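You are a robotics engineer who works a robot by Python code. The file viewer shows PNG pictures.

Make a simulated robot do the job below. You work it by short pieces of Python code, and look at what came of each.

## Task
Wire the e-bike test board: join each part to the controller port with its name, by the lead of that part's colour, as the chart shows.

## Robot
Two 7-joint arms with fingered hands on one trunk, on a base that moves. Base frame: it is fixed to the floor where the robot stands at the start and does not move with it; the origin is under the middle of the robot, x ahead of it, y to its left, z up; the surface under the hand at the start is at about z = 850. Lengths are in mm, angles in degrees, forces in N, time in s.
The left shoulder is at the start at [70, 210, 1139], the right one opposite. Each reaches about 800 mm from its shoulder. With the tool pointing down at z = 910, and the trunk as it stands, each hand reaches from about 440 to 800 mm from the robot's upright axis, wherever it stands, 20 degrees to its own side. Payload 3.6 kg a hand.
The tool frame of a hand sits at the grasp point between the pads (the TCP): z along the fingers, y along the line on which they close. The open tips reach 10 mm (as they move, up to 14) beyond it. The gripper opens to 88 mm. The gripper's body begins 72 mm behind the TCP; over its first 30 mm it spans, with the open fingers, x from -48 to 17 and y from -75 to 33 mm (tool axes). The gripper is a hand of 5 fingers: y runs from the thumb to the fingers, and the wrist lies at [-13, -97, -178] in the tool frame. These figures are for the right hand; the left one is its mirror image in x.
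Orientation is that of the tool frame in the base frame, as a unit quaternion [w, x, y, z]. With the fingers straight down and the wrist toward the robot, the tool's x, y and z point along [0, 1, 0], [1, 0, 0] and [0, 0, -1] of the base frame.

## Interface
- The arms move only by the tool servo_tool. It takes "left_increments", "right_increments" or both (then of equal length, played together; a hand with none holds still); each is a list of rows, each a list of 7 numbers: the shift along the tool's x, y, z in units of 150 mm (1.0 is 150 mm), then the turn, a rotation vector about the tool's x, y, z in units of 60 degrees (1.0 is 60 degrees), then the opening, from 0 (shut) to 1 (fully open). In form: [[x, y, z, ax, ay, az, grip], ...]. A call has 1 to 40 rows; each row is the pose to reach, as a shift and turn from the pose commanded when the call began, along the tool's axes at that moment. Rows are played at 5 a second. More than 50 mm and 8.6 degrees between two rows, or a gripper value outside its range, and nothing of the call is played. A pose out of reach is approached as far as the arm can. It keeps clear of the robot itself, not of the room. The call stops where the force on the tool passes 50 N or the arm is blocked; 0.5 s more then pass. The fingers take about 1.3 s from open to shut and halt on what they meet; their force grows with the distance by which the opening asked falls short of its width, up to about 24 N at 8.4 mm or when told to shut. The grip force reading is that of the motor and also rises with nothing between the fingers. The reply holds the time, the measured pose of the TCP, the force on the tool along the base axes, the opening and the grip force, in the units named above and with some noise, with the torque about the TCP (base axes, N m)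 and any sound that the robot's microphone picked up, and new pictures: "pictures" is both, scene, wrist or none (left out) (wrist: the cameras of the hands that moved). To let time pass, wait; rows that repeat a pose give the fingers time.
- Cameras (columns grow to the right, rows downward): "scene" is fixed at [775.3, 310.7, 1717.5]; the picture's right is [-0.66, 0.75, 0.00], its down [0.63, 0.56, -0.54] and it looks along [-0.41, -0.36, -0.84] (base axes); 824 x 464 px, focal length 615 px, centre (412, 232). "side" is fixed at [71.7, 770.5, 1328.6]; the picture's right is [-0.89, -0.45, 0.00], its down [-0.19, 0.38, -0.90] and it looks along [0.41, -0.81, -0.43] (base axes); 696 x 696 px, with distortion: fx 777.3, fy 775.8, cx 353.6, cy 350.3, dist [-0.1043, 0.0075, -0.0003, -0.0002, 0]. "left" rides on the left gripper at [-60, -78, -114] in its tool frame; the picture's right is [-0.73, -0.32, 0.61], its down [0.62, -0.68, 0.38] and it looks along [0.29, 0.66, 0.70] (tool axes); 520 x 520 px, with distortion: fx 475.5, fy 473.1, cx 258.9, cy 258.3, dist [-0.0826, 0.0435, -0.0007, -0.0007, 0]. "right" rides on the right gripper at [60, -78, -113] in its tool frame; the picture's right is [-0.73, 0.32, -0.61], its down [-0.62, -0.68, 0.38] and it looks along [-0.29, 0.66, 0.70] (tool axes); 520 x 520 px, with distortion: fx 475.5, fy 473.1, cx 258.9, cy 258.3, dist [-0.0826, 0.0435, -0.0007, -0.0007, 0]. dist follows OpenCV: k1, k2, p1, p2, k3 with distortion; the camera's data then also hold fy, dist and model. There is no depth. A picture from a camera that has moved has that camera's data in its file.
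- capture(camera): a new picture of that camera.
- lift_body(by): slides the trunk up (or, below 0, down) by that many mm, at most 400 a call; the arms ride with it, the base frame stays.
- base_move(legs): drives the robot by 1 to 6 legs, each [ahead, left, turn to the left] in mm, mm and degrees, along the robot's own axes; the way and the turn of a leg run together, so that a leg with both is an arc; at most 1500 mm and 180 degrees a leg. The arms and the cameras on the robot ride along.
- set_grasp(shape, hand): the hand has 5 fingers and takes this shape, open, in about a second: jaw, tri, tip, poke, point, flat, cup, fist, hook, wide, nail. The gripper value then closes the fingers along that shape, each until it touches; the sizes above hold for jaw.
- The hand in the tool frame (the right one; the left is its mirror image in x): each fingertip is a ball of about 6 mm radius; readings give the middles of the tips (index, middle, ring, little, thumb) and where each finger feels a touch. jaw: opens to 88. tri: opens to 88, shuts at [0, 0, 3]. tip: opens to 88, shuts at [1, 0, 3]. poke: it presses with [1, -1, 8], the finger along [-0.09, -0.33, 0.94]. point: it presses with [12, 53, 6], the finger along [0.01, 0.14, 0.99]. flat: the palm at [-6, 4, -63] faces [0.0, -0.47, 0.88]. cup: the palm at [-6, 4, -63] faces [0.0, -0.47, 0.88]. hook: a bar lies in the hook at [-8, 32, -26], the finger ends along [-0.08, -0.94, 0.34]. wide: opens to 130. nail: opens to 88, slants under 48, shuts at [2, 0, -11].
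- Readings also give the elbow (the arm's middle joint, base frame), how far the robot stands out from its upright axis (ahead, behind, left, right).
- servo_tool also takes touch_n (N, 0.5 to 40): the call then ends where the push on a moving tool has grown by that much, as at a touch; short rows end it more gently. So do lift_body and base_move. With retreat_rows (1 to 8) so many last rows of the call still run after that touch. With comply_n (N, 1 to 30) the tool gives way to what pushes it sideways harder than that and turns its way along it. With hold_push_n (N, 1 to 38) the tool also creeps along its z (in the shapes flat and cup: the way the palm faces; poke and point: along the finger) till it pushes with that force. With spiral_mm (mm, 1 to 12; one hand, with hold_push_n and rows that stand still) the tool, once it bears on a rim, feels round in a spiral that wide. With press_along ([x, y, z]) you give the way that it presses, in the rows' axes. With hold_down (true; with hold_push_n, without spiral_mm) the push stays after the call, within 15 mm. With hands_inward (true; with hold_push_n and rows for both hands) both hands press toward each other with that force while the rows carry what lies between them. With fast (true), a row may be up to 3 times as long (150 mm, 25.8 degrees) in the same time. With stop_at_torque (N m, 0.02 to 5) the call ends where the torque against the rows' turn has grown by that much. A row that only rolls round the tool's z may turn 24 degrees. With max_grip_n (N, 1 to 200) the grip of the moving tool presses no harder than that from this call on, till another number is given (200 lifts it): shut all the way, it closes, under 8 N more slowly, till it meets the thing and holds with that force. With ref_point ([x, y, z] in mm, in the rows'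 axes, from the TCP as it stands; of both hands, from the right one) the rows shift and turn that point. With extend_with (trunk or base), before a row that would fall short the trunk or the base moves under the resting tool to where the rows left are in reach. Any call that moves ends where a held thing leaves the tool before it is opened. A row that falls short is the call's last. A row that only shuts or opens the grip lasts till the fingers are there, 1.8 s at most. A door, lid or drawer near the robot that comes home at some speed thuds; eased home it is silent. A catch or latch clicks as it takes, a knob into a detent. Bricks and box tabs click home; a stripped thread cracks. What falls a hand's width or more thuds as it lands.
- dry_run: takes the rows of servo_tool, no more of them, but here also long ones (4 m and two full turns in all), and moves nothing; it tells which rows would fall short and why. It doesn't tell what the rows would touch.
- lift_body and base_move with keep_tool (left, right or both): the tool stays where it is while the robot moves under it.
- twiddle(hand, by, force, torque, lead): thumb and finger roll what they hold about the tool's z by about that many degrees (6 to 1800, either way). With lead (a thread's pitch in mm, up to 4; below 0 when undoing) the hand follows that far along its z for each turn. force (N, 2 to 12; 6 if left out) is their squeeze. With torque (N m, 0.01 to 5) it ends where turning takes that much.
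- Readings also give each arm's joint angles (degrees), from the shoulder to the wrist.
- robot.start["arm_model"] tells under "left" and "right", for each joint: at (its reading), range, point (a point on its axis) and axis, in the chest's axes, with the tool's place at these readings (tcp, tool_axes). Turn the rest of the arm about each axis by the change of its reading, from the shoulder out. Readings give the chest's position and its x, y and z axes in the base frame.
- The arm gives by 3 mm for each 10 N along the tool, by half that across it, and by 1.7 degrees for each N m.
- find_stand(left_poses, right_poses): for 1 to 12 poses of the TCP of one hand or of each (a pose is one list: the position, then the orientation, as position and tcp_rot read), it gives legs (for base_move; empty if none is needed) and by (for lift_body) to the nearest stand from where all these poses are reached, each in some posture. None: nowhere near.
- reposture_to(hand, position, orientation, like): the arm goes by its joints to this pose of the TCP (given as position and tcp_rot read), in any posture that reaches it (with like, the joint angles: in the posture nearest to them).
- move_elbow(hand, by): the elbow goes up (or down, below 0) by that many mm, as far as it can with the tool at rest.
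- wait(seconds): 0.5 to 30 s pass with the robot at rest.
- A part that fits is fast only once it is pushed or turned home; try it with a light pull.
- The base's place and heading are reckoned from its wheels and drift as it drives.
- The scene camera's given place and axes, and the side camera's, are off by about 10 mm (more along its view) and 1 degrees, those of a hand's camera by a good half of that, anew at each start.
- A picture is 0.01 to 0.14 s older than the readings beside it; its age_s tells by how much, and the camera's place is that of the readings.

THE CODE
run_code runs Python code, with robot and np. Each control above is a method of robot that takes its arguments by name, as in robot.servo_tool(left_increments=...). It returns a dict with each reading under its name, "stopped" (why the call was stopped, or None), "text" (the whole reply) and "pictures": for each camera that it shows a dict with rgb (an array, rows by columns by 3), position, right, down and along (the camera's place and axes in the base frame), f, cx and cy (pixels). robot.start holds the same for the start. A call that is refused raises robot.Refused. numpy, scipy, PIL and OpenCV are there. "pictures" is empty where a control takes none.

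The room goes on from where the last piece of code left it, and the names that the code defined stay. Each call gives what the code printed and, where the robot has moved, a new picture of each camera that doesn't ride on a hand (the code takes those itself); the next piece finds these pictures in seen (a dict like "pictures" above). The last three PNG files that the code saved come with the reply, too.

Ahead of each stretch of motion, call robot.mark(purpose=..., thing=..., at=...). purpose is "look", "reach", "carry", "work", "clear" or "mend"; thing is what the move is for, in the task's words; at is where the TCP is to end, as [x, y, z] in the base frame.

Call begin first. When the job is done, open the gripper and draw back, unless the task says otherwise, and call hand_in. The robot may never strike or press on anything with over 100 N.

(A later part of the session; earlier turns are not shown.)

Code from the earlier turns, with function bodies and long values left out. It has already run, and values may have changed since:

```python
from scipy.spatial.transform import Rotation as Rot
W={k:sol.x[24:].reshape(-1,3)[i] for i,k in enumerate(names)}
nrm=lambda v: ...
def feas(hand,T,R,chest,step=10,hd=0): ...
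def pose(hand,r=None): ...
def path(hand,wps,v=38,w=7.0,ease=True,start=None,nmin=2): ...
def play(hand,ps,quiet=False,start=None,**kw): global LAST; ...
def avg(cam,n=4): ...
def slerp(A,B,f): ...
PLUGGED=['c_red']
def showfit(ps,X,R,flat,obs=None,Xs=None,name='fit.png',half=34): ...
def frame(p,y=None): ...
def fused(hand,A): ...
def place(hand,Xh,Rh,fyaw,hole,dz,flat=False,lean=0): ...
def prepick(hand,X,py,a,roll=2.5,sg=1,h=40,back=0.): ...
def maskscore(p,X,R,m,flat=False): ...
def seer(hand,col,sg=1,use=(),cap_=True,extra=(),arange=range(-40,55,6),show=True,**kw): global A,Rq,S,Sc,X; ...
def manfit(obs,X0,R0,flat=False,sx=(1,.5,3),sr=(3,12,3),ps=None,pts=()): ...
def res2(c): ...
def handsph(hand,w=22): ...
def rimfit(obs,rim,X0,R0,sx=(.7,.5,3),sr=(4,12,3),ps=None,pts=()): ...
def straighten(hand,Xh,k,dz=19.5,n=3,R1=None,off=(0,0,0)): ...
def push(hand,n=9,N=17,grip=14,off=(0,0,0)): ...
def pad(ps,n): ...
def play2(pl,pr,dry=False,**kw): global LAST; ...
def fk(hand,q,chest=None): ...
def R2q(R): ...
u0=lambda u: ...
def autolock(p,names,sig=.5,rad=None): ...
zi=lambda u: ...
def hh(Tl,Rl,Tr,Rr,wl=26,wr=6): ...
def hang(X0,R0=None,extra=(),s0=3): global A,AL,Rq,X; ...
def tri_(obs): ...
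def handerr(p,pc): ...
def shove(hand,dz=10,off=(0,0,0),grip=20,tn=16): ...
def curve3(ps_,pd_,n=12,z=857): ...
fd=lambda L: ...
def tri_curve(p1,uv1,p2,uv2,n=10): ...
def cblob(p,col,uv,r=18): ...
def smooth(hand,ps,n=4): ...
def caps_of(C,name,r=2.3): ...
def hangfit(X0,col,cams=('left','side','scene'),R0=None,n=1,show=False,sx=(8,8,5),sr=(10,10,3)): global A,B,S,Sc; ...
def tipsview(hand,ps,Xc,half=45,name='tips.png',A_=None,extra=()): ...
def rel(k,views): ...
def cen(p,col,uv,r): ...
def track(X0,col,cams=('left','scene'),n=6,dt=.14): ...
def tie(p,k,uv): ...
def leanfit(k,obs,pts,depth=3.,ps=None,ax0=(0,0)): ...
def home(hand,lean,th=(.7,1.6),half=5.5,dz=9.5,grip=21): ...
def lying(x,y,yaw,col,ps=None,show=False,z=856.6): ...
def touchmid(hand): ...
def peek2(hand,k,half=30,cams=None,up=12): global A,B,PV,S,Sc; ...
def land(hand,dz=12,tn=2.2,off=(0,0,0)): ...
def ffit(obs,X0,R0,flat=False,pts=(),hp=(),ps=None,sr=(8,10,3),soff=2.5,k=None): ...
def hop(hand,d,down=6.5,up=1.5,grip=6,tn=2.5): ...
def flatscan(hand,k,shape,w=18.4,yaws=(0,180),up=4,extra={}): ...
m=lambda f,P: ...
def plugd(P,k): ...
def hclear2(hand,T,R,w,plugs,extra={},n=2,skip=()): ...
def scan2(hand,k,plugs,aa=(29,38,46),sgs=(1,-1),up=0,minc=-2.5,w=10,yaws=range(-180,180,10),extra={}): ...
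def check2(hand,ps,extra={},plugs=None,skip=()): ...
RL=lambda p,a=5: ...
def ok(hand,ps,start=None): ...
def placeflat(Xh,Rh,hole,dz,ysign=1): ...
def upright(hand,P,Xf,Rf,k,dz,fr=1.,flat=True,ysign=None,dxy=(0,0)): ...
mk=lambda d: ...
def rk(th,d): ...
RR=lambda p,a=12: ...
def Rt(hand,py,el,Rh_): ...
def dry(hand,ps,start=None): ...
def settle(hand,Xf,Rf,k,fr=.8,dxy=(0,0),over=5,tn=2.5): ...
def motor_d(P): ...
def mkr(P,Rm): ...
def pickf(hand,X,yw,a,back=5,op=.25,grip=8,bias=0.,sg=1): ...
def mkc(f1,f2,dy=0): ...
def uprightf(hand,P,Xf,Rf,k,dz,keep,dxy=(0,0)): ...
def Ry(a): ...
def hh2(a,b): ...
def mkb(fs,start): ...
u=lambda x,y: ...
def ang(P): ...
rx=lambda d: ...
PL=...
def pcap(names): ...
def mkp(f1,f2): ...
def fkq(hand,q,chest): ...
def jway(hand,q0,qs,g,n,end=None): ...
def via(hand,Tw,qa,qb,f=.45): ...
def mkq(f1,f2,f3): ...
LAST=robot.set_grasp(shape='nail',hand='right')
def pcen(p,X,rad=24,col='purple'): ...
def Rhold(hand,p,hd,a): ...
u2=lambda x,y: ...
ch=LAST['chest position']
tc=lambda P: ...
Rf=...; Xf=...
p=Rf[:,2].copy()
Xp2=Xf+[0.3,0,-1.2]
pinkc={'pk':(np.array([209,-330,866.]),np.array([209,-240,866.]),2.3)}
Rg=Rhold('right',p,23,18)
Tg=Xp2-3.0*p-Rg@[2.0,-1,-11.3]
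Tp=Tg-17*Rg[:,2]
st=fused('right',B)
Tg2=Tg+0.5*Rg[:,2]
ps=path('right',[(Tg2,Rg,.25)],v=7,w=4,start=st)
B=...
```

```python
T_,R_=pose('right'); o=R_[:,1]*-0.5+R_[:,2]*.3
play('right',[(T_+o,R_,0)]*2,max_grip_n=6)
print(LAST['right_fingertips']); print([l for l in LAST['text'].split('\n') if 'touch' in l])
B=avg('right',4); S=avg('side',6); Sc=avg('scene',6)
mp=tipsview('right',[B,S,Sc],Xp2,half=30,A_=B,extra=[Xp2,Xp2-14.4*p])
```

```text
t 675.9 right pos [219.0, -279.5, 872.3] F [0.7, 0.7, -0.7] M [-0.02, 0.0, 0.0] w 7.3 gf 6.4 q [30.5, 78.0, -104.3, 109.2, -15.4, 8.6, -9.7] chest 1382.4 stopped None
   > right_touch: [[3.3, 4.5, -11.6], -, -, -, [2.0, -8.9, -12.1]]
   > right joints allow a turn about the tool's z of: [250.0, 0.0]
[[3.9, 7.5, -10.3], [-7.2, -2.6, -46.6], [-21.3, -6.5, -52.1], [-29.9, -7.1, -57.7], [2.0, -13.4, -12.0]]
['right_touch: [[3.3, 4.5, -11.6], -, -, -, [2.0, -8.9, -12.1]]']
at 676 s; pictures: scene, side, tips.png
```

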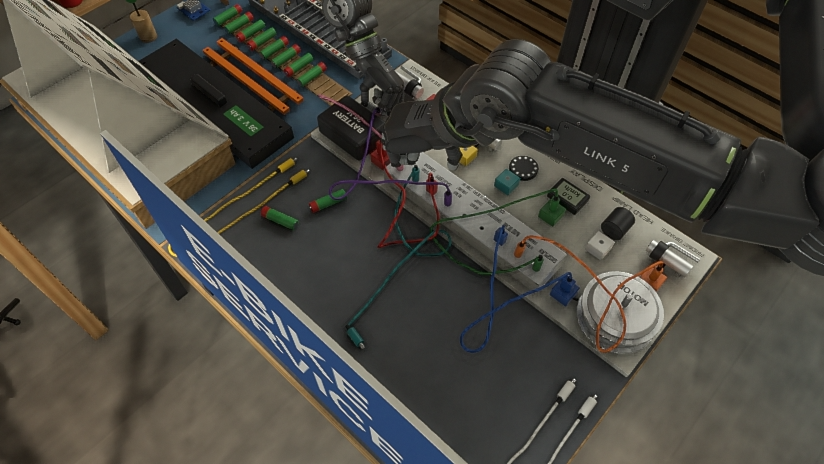

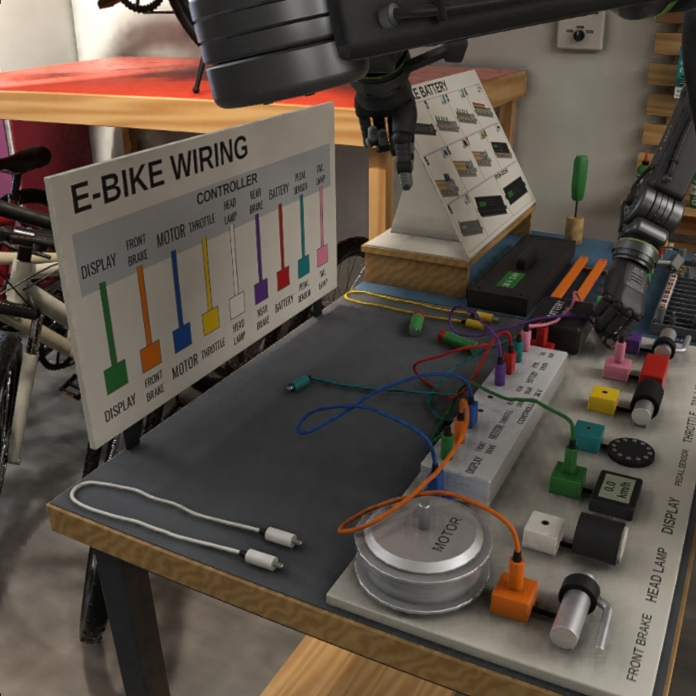

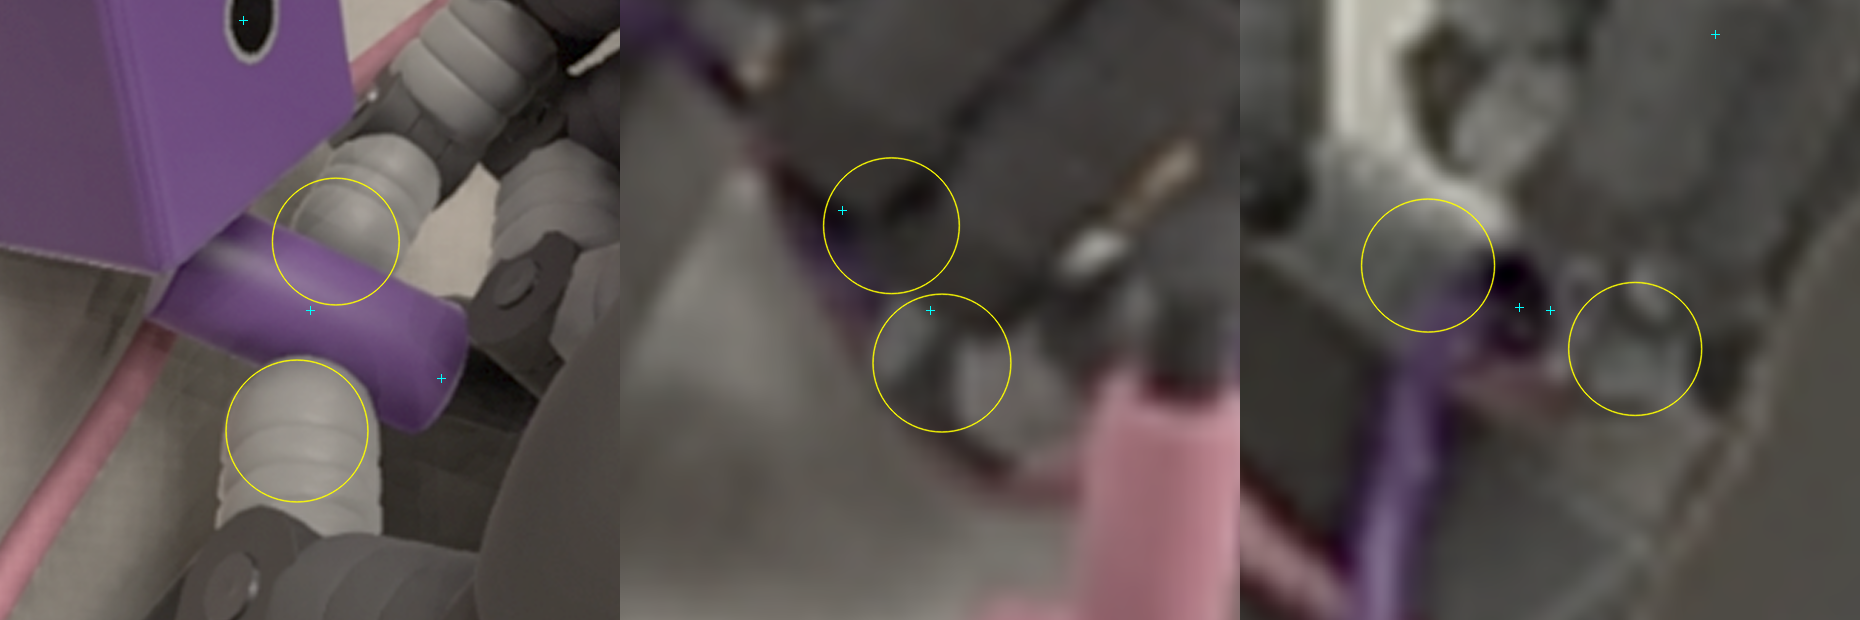

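```python
T_,R_=fused('right',B)
Xh=np.array([4.8,-2.3,-11.0]); ph=nrm(R_.T@p+np.array([0,-.02,0])); Rh=frame(ph,np.array([0,1.,0])) 
print(Rh[:,2])
for hd in (-40,-30,-20,-10,0,10,20):
    for ln in (0,5):
        Tn,Rn=place('right',Xh,Rh,hd,W['p_purple'],-9.5,lean=ln)
        print(hd,ln,round(np.degrees(np.arcsin(-Rn[2,2]))),hclear2('right',Tn,Rn,10,PLUGGED,{'holder':(np.array([75,-420,865.]),np.array([165,-420,865.]),15)},3,('p_purple',)),round(feas('right',Tn,Rn,ch,15)[0]),dry('right',path('right',[(Tn+[0,0,30],Rn,0),(Tn,Rn,0)],v=20,w=7))[:90])
```

```text
[ 0.95 -0.02  0.31]
-40 0 18 [(10.0, 'rb', 17), (22.2, 'tail', 11), (23.6, 'mat', 75)] 16 every row is in reach
-40 5 23 [(11.5, 'rb', 17), (27.5, 'tail', 11), (32.3, 'mat', 75)] 18 every row is in reach
-30 0 18 [(10.6, 'rb', 17), (21.4, 'tail', 11), (24.0, 'mat', 75)] 20 every row is in reach
-30 5 23 [(12.5, 'rb', 17), (26.4, 'tail', 11), (32.5, 'mat', 75)] 21 every row is in reach
-20 0 18 [(11.4, 'rb', 10), (21.5, 'mat', 75), (24.0, 'tail', 11)] 18 every row is in reach
-20 5 23 [(13.6, 'rb', 18), (28.1, 'tail', 11), (30.0, 'board', 75)] 19 every row is in reach
-10 0 18 [(10.3, 'rb', 10), (17.3, 'mat', 75), (19.2, 'board', 75)] 12 every row is in reach
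-10 5 23 [(13.9, 'rb', 10), (25.9, 'board', 75), (27.5, 'mat', 75)] 22 every row is in reach
0 0 18 [(10.3, 'rb', 9), (14.9, 'mat', 77), (22.7, 'holder', 78)] 6 every row is in reach
0 5 23 [(13.5, 'rb', 9), (26.1, 'mat', 75), (26.2, 'holder', 78)] 17 every row is in reach
10 0 18 [(-4.1, 'holder', 78), (9.2, 'rb', 9), (13.6, 'mat', 79)] 5 every row is in reach
10 5 23 [(3.1, 'holder', 78), (12.0, 'rb', 9), (25.8, 'mat', 79)] 17 every row is in reach
20 0 18 [(-15.3, 'holder', 77), (9.0, 'rb', 9), (13.6, 'mat', 79)] 5 every row is in reach
20 5 23 [(-4.0, 'holder', 77), (11.4, 'rb', 9), (25.8, 'mat', 79)] 17 every row is in reach
at 676 s; pictures: scene, side
```

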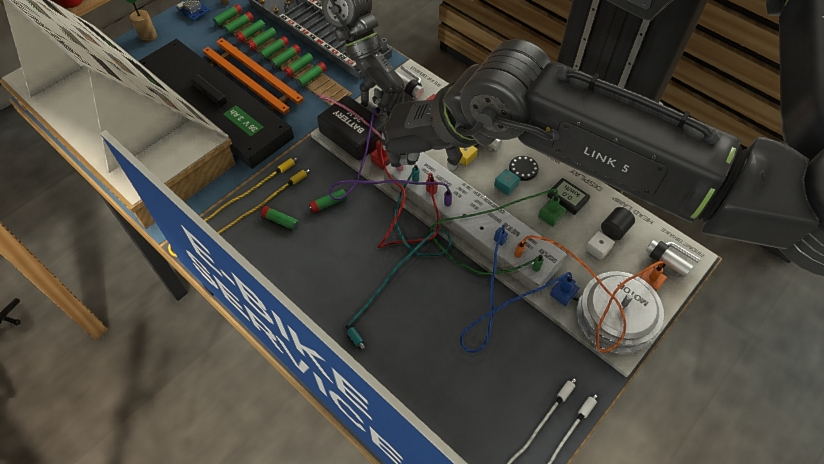

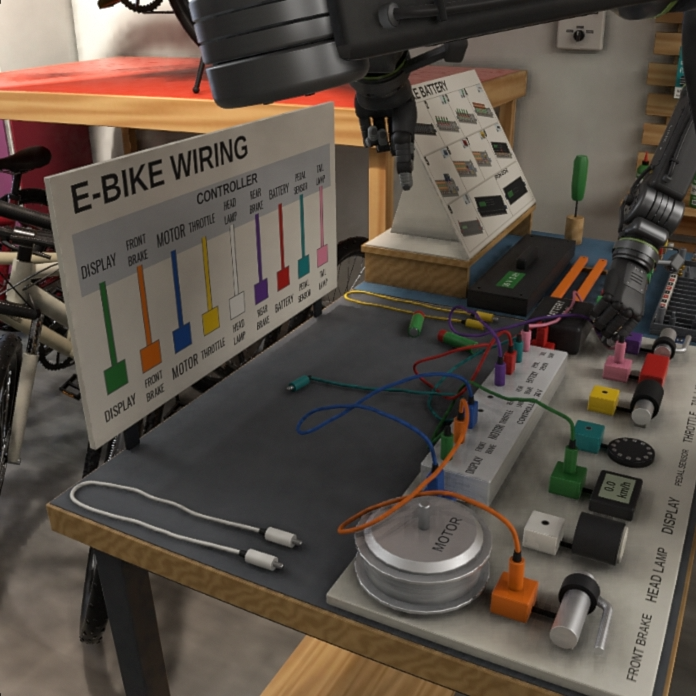

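```python
st=fused('right',B)
Tn,Rn=place('right',Xh,Rh,-15,W['p_purple'],7,lean=2)
Rm=slerp(st[1],Rn,.35); tipm=np.array([200,-291,890.]); Tm=tipm-Rm@(Xh+24*ph)
Rm2=slerp(st[1],Rn,.75); Tm2=np.array([186,-293,897.])-Rm2@(Xh+24*ph)
ps=path('right',[(Tm,Rm,0),(Tm2,Rm2,0),(Tn,Rn,0)],v=12,w=5.5,start=st)
for T_,R_,g_ in ps: print((T_+R_@(Xh+24*ph)).round(1),hclear2('right',T_,R_,10,PLUGGED,{},2))
if ok('right',ps,st):
    robot.mark(purpose='carry',thing='purple lead plug to the rear brake socket',at=list(Tn))
    play('right',ps,start=st,max_grip_n=7)
    print(LAST['right_fingertips'])
    mp=peek2('right','p_purple',half=32,up=20)
```

```text
[ 196.6 -293.   866.4] [(10.1, 'batt', 15), (10.2, 'p_purple', 1)]
[ 197.4 -292.4  873.7] [(12.3, 'p_purple', 1), (12.4, 'batt', 15)]
[ 198.5 -291.8  881.1] [(15.4, 'batt', 15), (17.4, 'p_purple', 1)]
[ 199.  -291.3  887.6] [(18.5, 'batt', 12), (23.0, 'p_purple', 1)]
[ 197.1 -291.3  891.2] [(23.5, 'batt', 12), (25.4, 'p_purple', 0)]
[ 193.7 -291.8  892.8] [(25.9, 'p_purple', 0), (29.0, 'batt', 0)]
[ 190.4 -292.2  894.4] [(27.1, 'p_purple', 0), (33.5, 'batt', 0)]
[ 187.3 -292.7  895.9] [(28.7, 'p_purple', 0), (38.0, 'batt', 0)]
[ 184.  -293.1  895.7] [(29.1, 'p_purple', 0), (36.6, 'rb', 10)]
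[ 180.7 -293.4  894. ] [(28.1, 'p_purple', 0), (32.6, 'rb', 10)]
[ 178.2 -293.6  892.7] [(27.2, 'p_purple', 0), (29.7, 'rb', 10)]
[ 177.1 -293.8  892.1] [(26.8, 'p_purple', 0), (28.5, 'rb', 10)]
every row is in reach
t 678.8 right pos [190.7, -294.9, 916.5] F [0.8, -0.4, 0.6] M [-0.02, 0.01, 0.0] w 7.2 gf 6.8 q [-58.0, 49.7, -20.2, 102.5, 38.8, 44.8, -93.2] chest 1381.5 stopped None
   > right_touch: [[3.5, 4.4, -11.4], -, -, -, [1.5, -8.2, -11.4]]
   > right joints allow a turn about the tool's z of: [290.0, -30.0]
[[3.9, 7.5, -10.3], [-6.3, -2.2, -49.5], [-20.4, -4.9, -55.2], [-30.6, -5.3, -59.6], [1.6, -11.3, -11.1]]
right p_purple [133. 225.] side p_purple [900. 496.] scene p_purple [1555.  457.]
at 679 s; pictures: scene, side, peek.png
```

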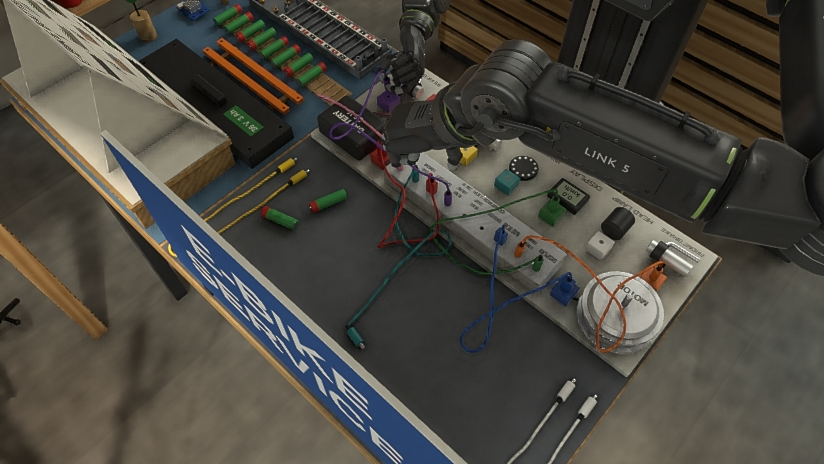

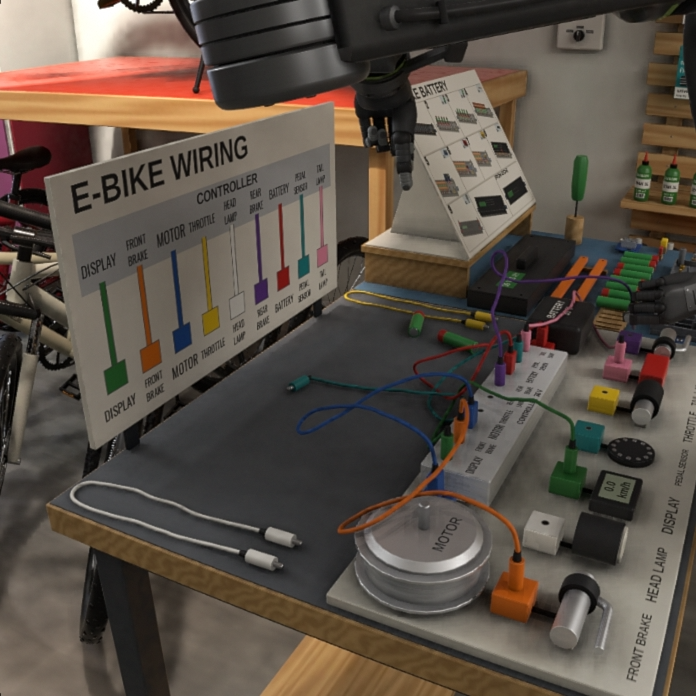

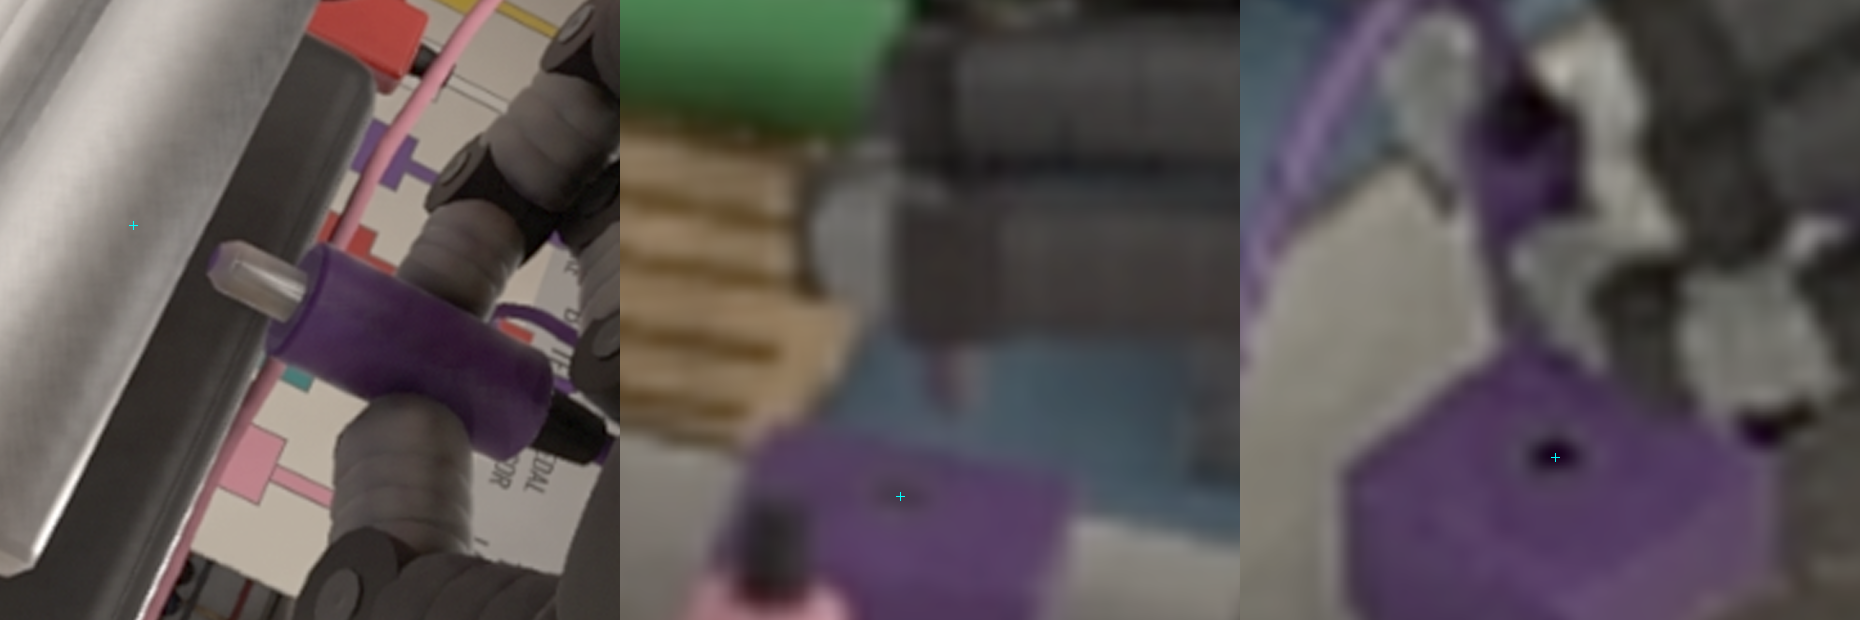

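```python
T_,R_=fused('right',B); X0=T_+R_@Xh; R0=R_@Rh
obs=[(B,'b',[mp[0](*x) for x in[(338,247),(398,272),(503,323),(275,359),(330,384),(362,398),(482,451),(553,385),(544,422),(316,252),(268,335)]]),
     (B,'p',[mp[0](*x) for x in[(255,247),(298,267),(225,291),(278,320),(208,264)]]),
     (S,'p',[mp[1](*x) for x in[(920,355),(976,358),(950,410)]]),
     (Sc,'b',[mp[2](*x) for x in[(1466,150),(1474,205),(1579,135),(1581,185)]])]
Xf,Rf,off=ffit(obs,X0,R0,False,pts=[(Sc,mp[2](1522,130),-14.4,1.2)],ps=[B,S,Sc],k='p_purple')
print('tip',(Xf+24*Rf[:,2]-W['p_purple']).round(1),'in hand',(R_.T@(Xf-T_)).round(1),(R_.T@Rf[:,2]).round(2))
```

```text
ffit [-0.6 -0.5  0.5  1.6 -1.   0.  -0.1 -1.6 -0.5] res [-0.1  1.4  0.4  0.7  0.7  0.4 -0.2 -4.6 -2.8 -4.   0.1 -0.2 -0.2 -1.9  0.1 -3.  -4.1  4.8  1.8 -0.1 -0.8 -2.4 -2.4  0.4 -0.3] axis [-0.03 -0.02 -1.  ]
   ball-hole [ 0.7 -0.9 10.2] centre [ 1.3 -0.4 31.5]
tip [ 0.6 -0.9  7.5] in hand [  4.5  -2.9 -11.6] [ 0.95 -0.05  0.32]
at 679 s; pictures: fit.png
```

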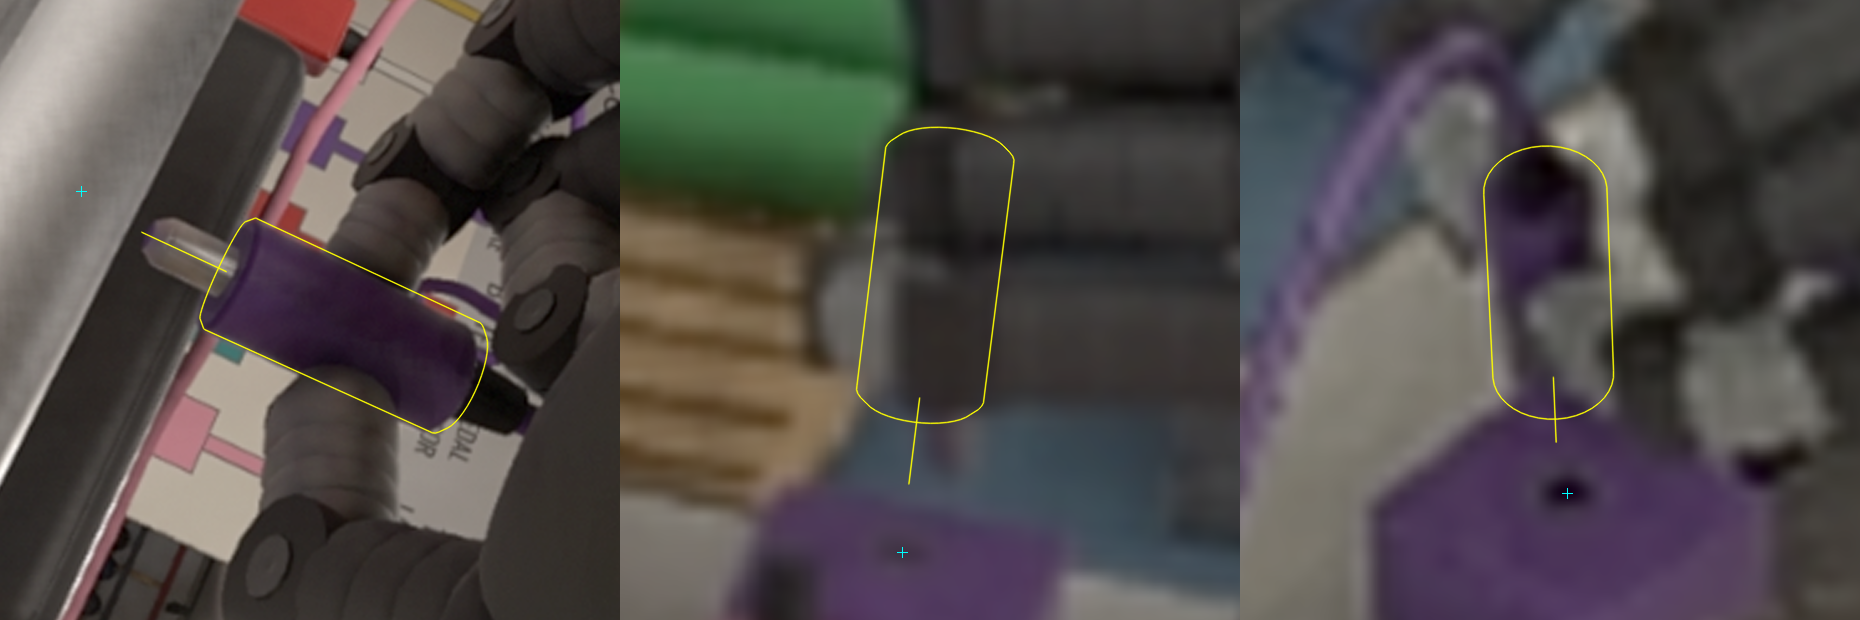

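```python
R1=R_@Rot.from_rotvec([0,np.radians(10),0]).as_matrix()@Rh
print(R1[:,2])
Xf,Rf,off=ffit(obs,X0+[-1,-1,0],R1,False,pts=[(Sc,mp[2](1522,130),-14.4,1.2),(S,mp[1](950,410),24,.6)],ps=[B,S,Sc],k='p_purple',sr=(15,20,3))
print('tip',(Xf+24*Rf[:,2]-W['p_purple']).round(1),'in hand',(R_.T@(Xf-T_)).round(1),(R_.T@Rf[:,2]).round(2))
```

```text
[-0.2   0.05 -0.98]
ffit [ 1.4  2.   2.3  8.2  0.3  0.1 -0.4 -0.4  1.3] res [-0.3  1.6  1.5  0.1  0.4  0.3  0.6 -1.8 -0.3 -3.7 -0.9 -0.4 -0.2 -2.5 -0.3  0.  -0.6 -0.4 -0.2 -1.5 -1.2 -0.7 -1.9 -0.2  0.7  0.4 -0.5] axis [-0.24 -0.08 -0.97]
   ball-hole [-2.9 -0.7 12.7] centre [ 2.3  1.1 33.3]
tip [-3.6 -0.9 10.1] in hand [  2.6  -1.2 -11.7] [ 0.98 -0.16  0.13]
at 679 s; pictures: fit.png
```

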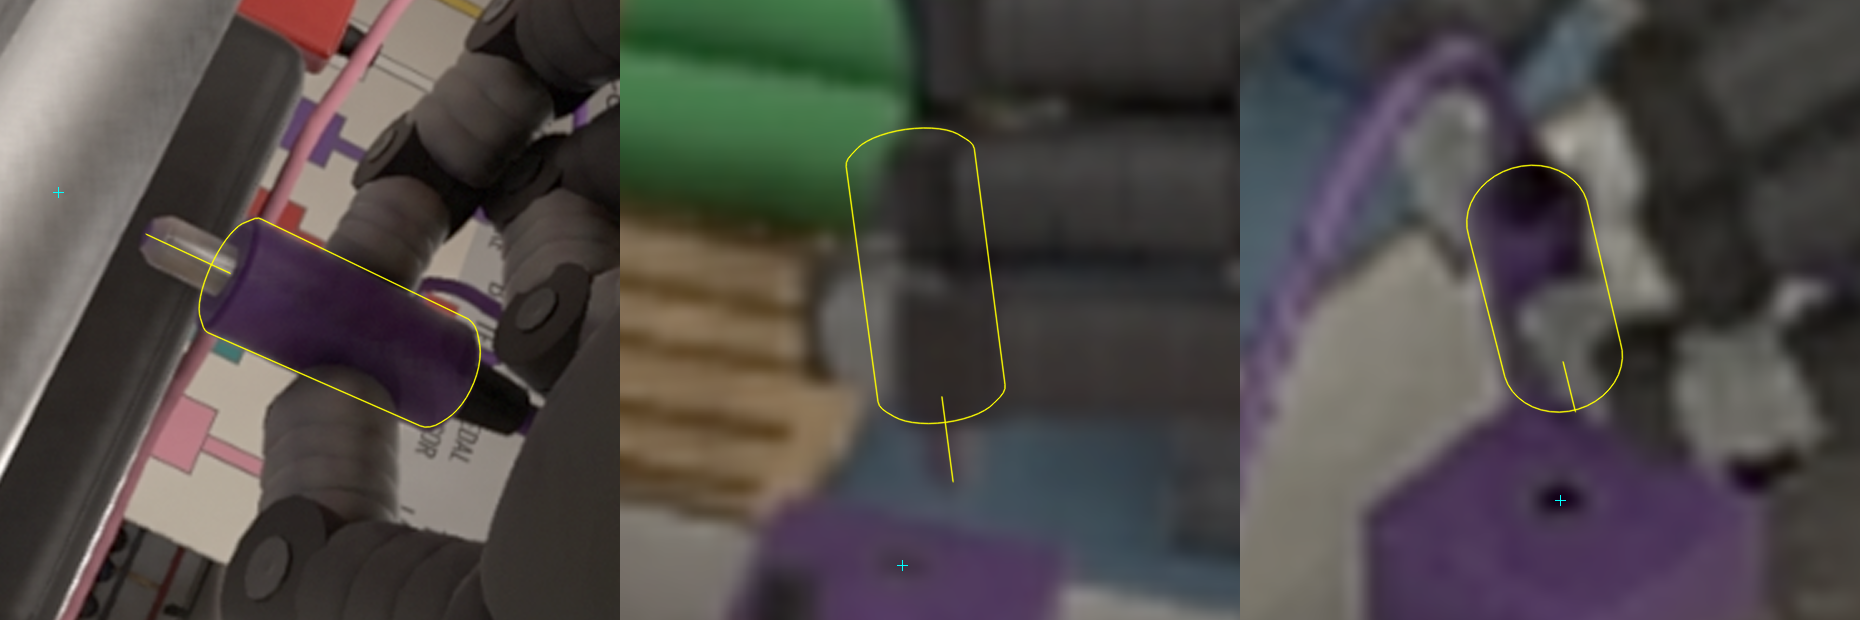

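```python
robot.mark(purpose='work',thing='purple plug into the rear brake socket',at=list(W['p_purple']+[13,-2,15]))
Xh,Rh=settle('right',Xf,Rf,'p_purple',fr=.2,dxy=(-.2,0.3),over=5)
mp=peek2('right','p_purple',half=32,up=14)
```

```text
t 680.5 right pos [193.3, -295.2, 906.6] F [0.8, 1.1, -0.6] M [-0.01, -0.01, 0.03] w 7.2 gf 7.1 q [-53.8, 47.7, -23.1, 97.2, 35.7, 48.9, -90.7] chest 1381.4 stopped stopped in row 5 (right hand): the force on the tool changed by as much as was asked; the commanded pose now lies on the row's line, as far along as the tool got
   > right_touch: [[2.7, 5.8, -11.1], -, -, -, [2.0, -8.3, -11.8]]
   > right joints allow a turn about the tool's z of: [150.0, -110.0]
   > stopped in row 5 (right hand): the force on the tool changed by as much as was asked; the commanded pose now lies on the row's line, as far along as the tool got
from level [-0.1 -1.4 -1. ] [[3.9, 7.5, -10.3], [-6.3, -2.2, -49.5], [-20.4, -4.9, -55.2], [-30.6, -5.3, -59.6], [1.6, -11.3, -11.1]]
right p_purple [188. 251.] side p_purple [909. 440.] scene p_purple [1554.  412.]
at 681 s; pictures: scene, side, peek.png
```

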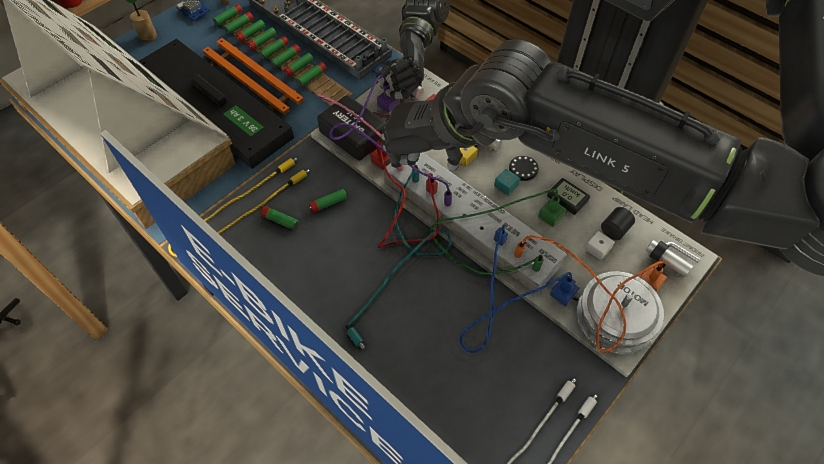

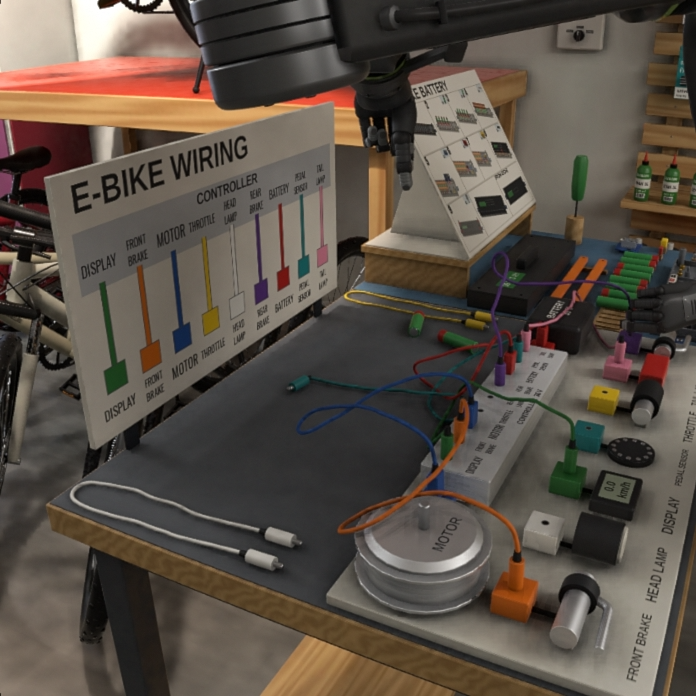

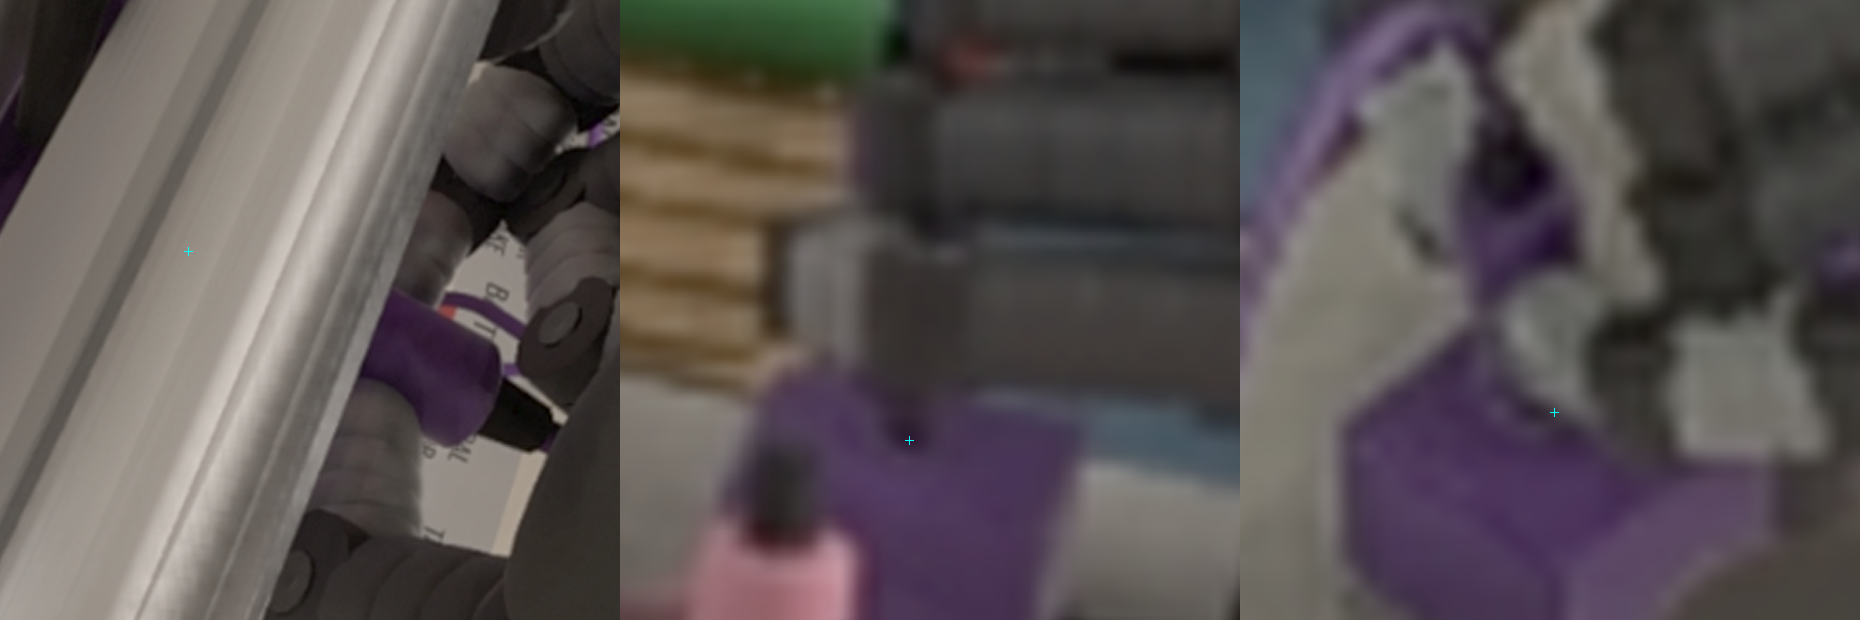

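```python
T_,R_=fused('right',B); X0=T_+R_@Xh; R0=R_@Rh
print('pred tip',(X0+24*R0[:,2]-W['p_purple']).round(1),T_)
obs=[(B,'b',[mp[0](*x) for x in[(395,289),(440,313),(485,340),(500,375),(490,412),(470,438),(425,437)]]),
     (S,'b',[mp[1](*x) for x in[(846,120),(851,170)]]),
     (Sc,'b',[mp[2](*x) for x in[(1458,200),(1474,280),(1578,215)]])]
Xf,Rf,off=ffit(obs,X0,R0,False,pts=[(Sc,mp[2](1512,185),-14.4,1.2),(S,mp[1](908,432),22.5,1.)],ps=[B,S,Sc],k='p_purple',sr=(8,8,3),soff=1.5)
print('tip',(Xf+24*Rf[:,2]-W['p_purple']).round(1),'in hand',(R_.T@(Xf-T_)).round(1),(R_.T@Rf[:,2]).round(2))
print('pinch point over hole',(T_+R_@[2.4,-1.3,-11.4]-W['p_purple']).round(1))
```

```text
pred tip [-0.4 -1.  -0.5] [ 193.18 -295.11  907.1 ]
ffit [-1.8 -0.2 -1.  -4.  -2.3  0.  -1.2 -0.1  1.1] res [ 0.1  0.1 -1.5 -0.8  0.4  0.2 -1.7  0.1 -0.7 -0.5 -0.6 -1.6  0.2 -0.7  0.5  0.9] axis [-0.14 -0.01 -0.99]
   ball-hole [-0.5  0.1  0.8] centre [ 2.5  0.4 21.9]
tip [-0.9  0.1 -1.8] in hand [  4.1  -1.9 -13. ] [ 0.98 -0.09  0.17]
pinch point over hole [ 4.6  0.4 23.1]
at 681 s; pictures: fit.png
```

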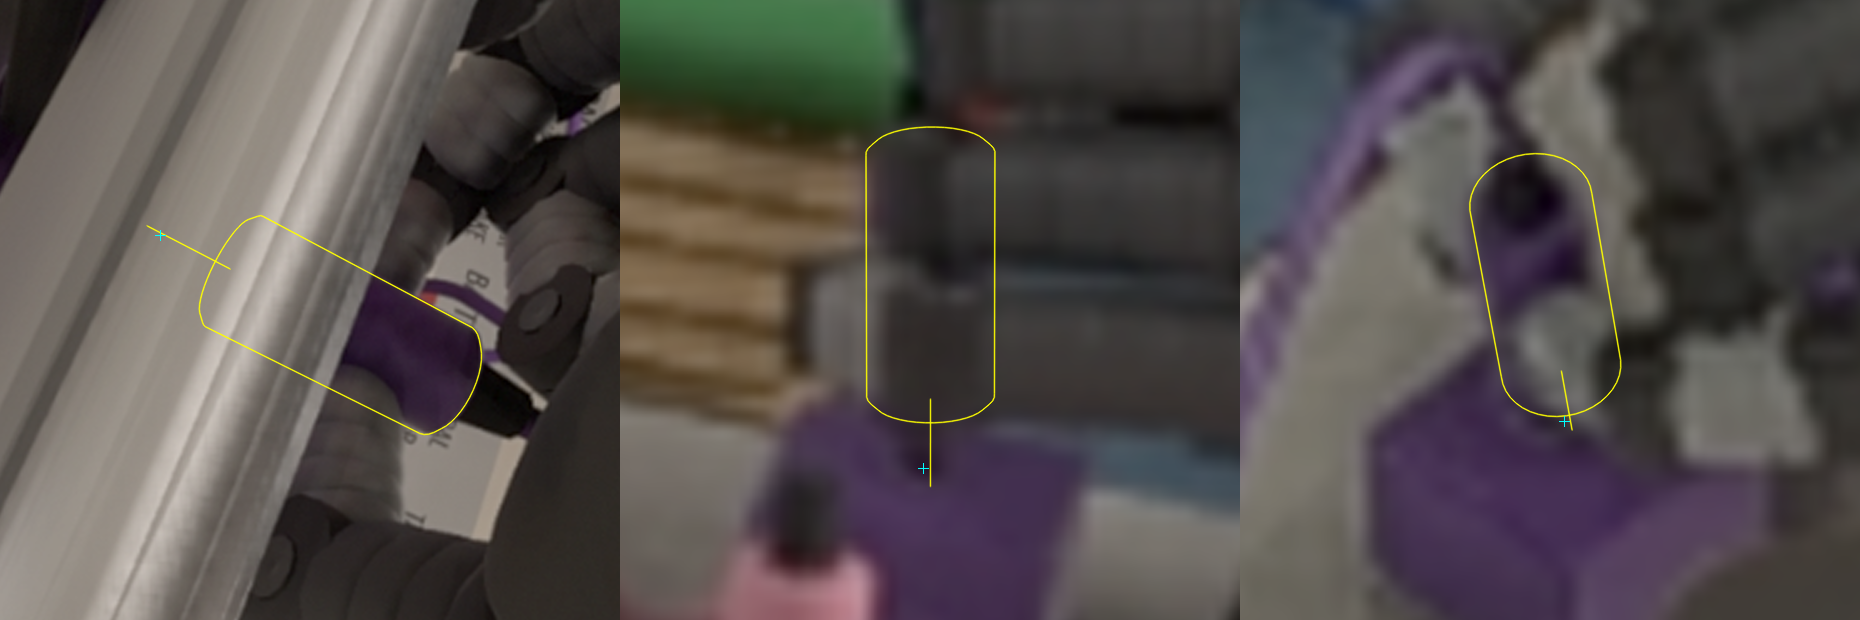

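```python
r=home('right',(3.3,0.0)); print(r)
mp=peek2('right','p_purple',half=32,up=14)
```

```text
t 681.9 right pos [191.1, -292.9, 900.9] F [1.2, 1.9, 8.1] M [0.06, 0.08, 0.0] w 6.4 gf 8.4 q [-53.1, 47.0, -23.8, 95.8, 34.9, 49.7, -90.3] chest 1381.5 stopped None
   > right_touch: [[3.4, 4.4, -11.4], -, -, -, [0.9, -8.1, -11.5]]
   > right joints allow a turn about the tool's z of: [70.0, -110.0]
t 682.9 right pos [191.7, -294.8, 894.1] F [2.8, -0.1, 16.6] M [0.1, 0.2, 0.0] w 6.5 gf 21.1 q [-51.5, 46.4, -24.7, 93.5, 34.1, 50.5, -89.1] chest 1381.6 stopped None
   > right_touch: [[3.5, 4.9, -11.0], -, -, -, [-0.4, -7.2, -13.4]]
   > right joints allow a turn about the tool's z of: [60.0, -110.0]
   > heard: snap
[[3.1, 7.4, -11.5], [-7.1, -2.3, -50.3], [-20.4, -4.9, -55.2], [-30.6, -5.3, -59.6], [-0.9, -10.7, -13.0]]
True
right p_purple [189. 253.] side p_purple [909. 440.] scene p_purple [1554.  412.]
at 683 s; pictures: scene, side, peek.png
```

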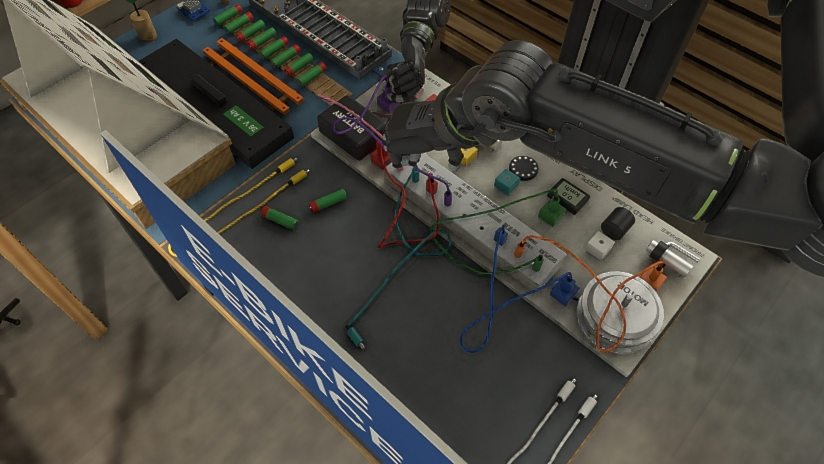

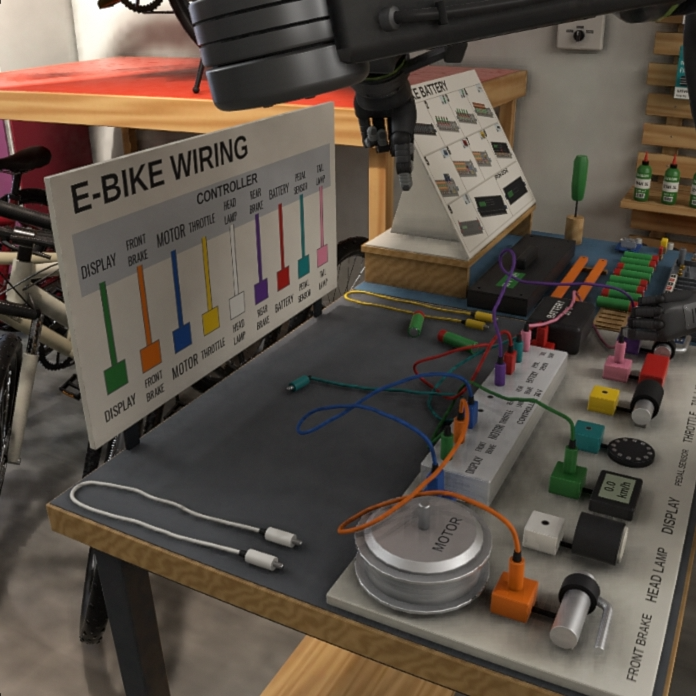

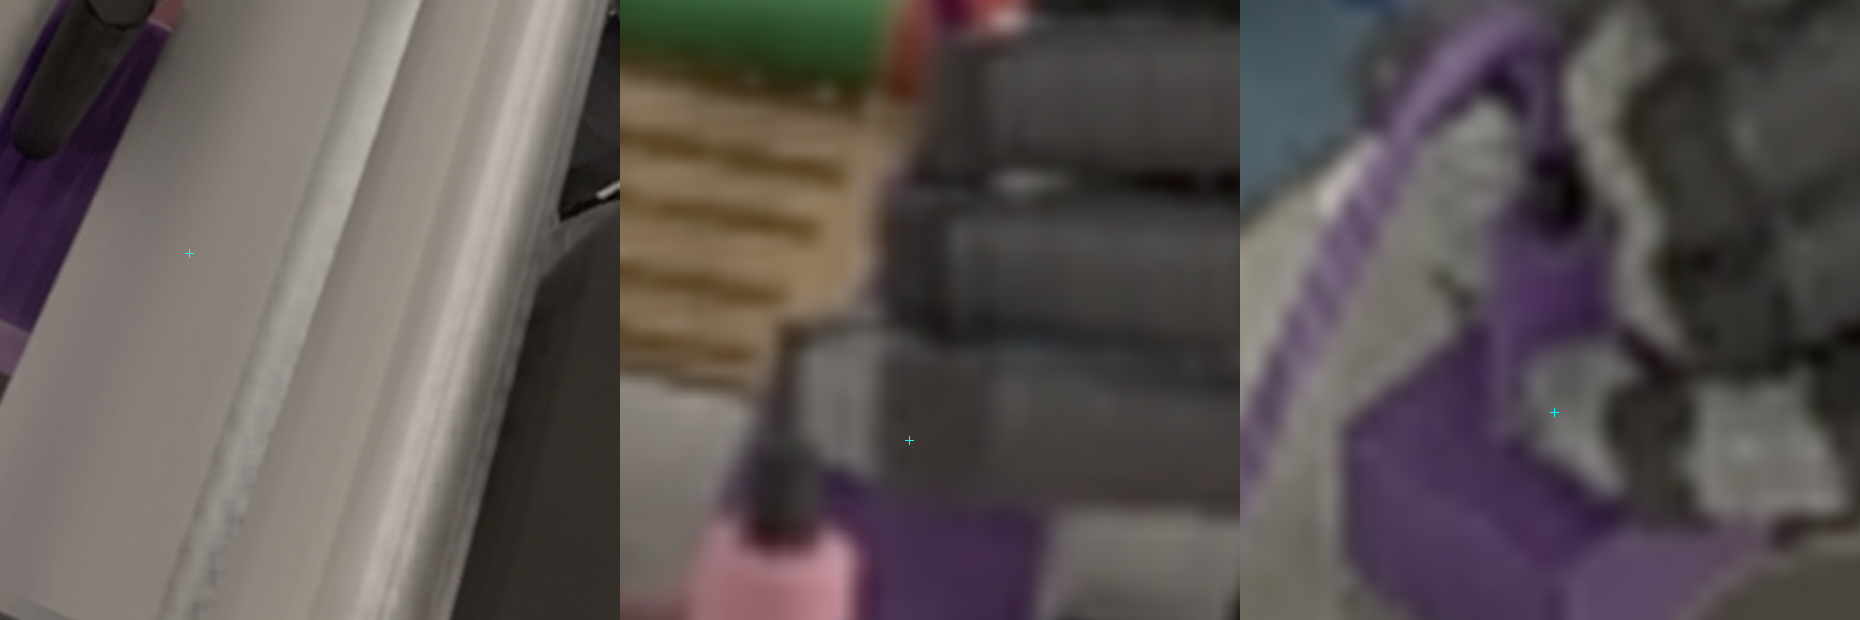

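```python
PLUGGED.append('p_purple')
for hand in ('left','right'):
    for k in ('p_white','c_white'):
        scan2(hand,k,PLUGGED,aa=(22,29),sgs=(1,),minc=0,yaws=range(-90,100,10))
for hand,nm in (('left','w1'),('left','w2'),('right','w1'),('right','w2')):
    X_,y_=PL[nm]
    print(hand,nm,[(a,round(feas(hand,*prepick(hand,X_,y_,a,2,1,0),ch,15)[0])) for a in (15,22,28,33)])
for yw in (70,90,110,130,150,170):
    print('right twin',yw,[(a,round(feas('right',*prepick('right',np.array([410,300,856.]),yw,a,2,1,0),ch,15)[0])) for a in (22,28,33)],'left',[(a,round(feas('left',*prepick('left',np.array([410,300,856.]),yw,a,2,1,0),ch,15)[0])) for a in (22,28)])
```

```text
left p_white sg 1 a 22 10:m19 c4 hl/9 | 20:m22 c3 hl/17 | 30:m22 c0 hl/17
left p_white sg 1 a 29 -20:m27 c1 hl/7 | -10:m26 c2 hl/9 | 0:m25 c3 hl/9 | 10:m25 c6 hl/9 | 20:m24 c4 hl/17 | 30:m25 c2 hl/17
left c_white sg 1 a 22 -20:m24 c6 ctl/0
left c_white sg 1 a 29 -30:m30 c3 c_blue/21 | -20:m29 c6 c_purple/27
right p_white sg 1 a 29 20:m13 c1 hl/7
right c_white sg 1 a 22 -50:m0 c3 c_blue/11 | -40:m4 c6 ctl/0 | -30:m18 c6 ctl/0 | -20:m24 c2 thr/79
right c_white sg 1 a 29 -50:m1 c4 c_blue/11 | -40:m6 c6 ctl/0 | -30:m22 c6 ctl/0 | -20:m30 c4 c_purple/15
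left w1 [(15, 26), (22, 19), (28, 8), (33, -99)]
left w2 [(15, 24), (22, 13), (28, -99), (33, -99)]
right w1 [(15, -99), (22, -99), (28, -99), (33, -99)]
right w2 [(15, -99), (22, -99), (28, -99), (33, -99)]
right twin 70 [(22, -99), (28, -99), (33, -99)] left [(22, 8), (28, 5)]
right twin 90 [(22, -99), (28, -99), (33, -99)] left [(22, 7), (28, 8)]
right twin 110 [(22, -99), (28, -99), (33, -99)] left [(22, 5), (28, 0)]
right twin 130 [(22, -99), (28, -99), (33, -99)] left [(22, 0), (28, -99)]
right twin 150 [(22, -99), (28, -99), (33, -99)] left [(22, 0), (28, -99)]
right twin 170 [(22, -99), (28, -99), (33, -99)] left [(22, 7), (28, -99)]
at 683 s; pictures: none, as the robot has not moved
```

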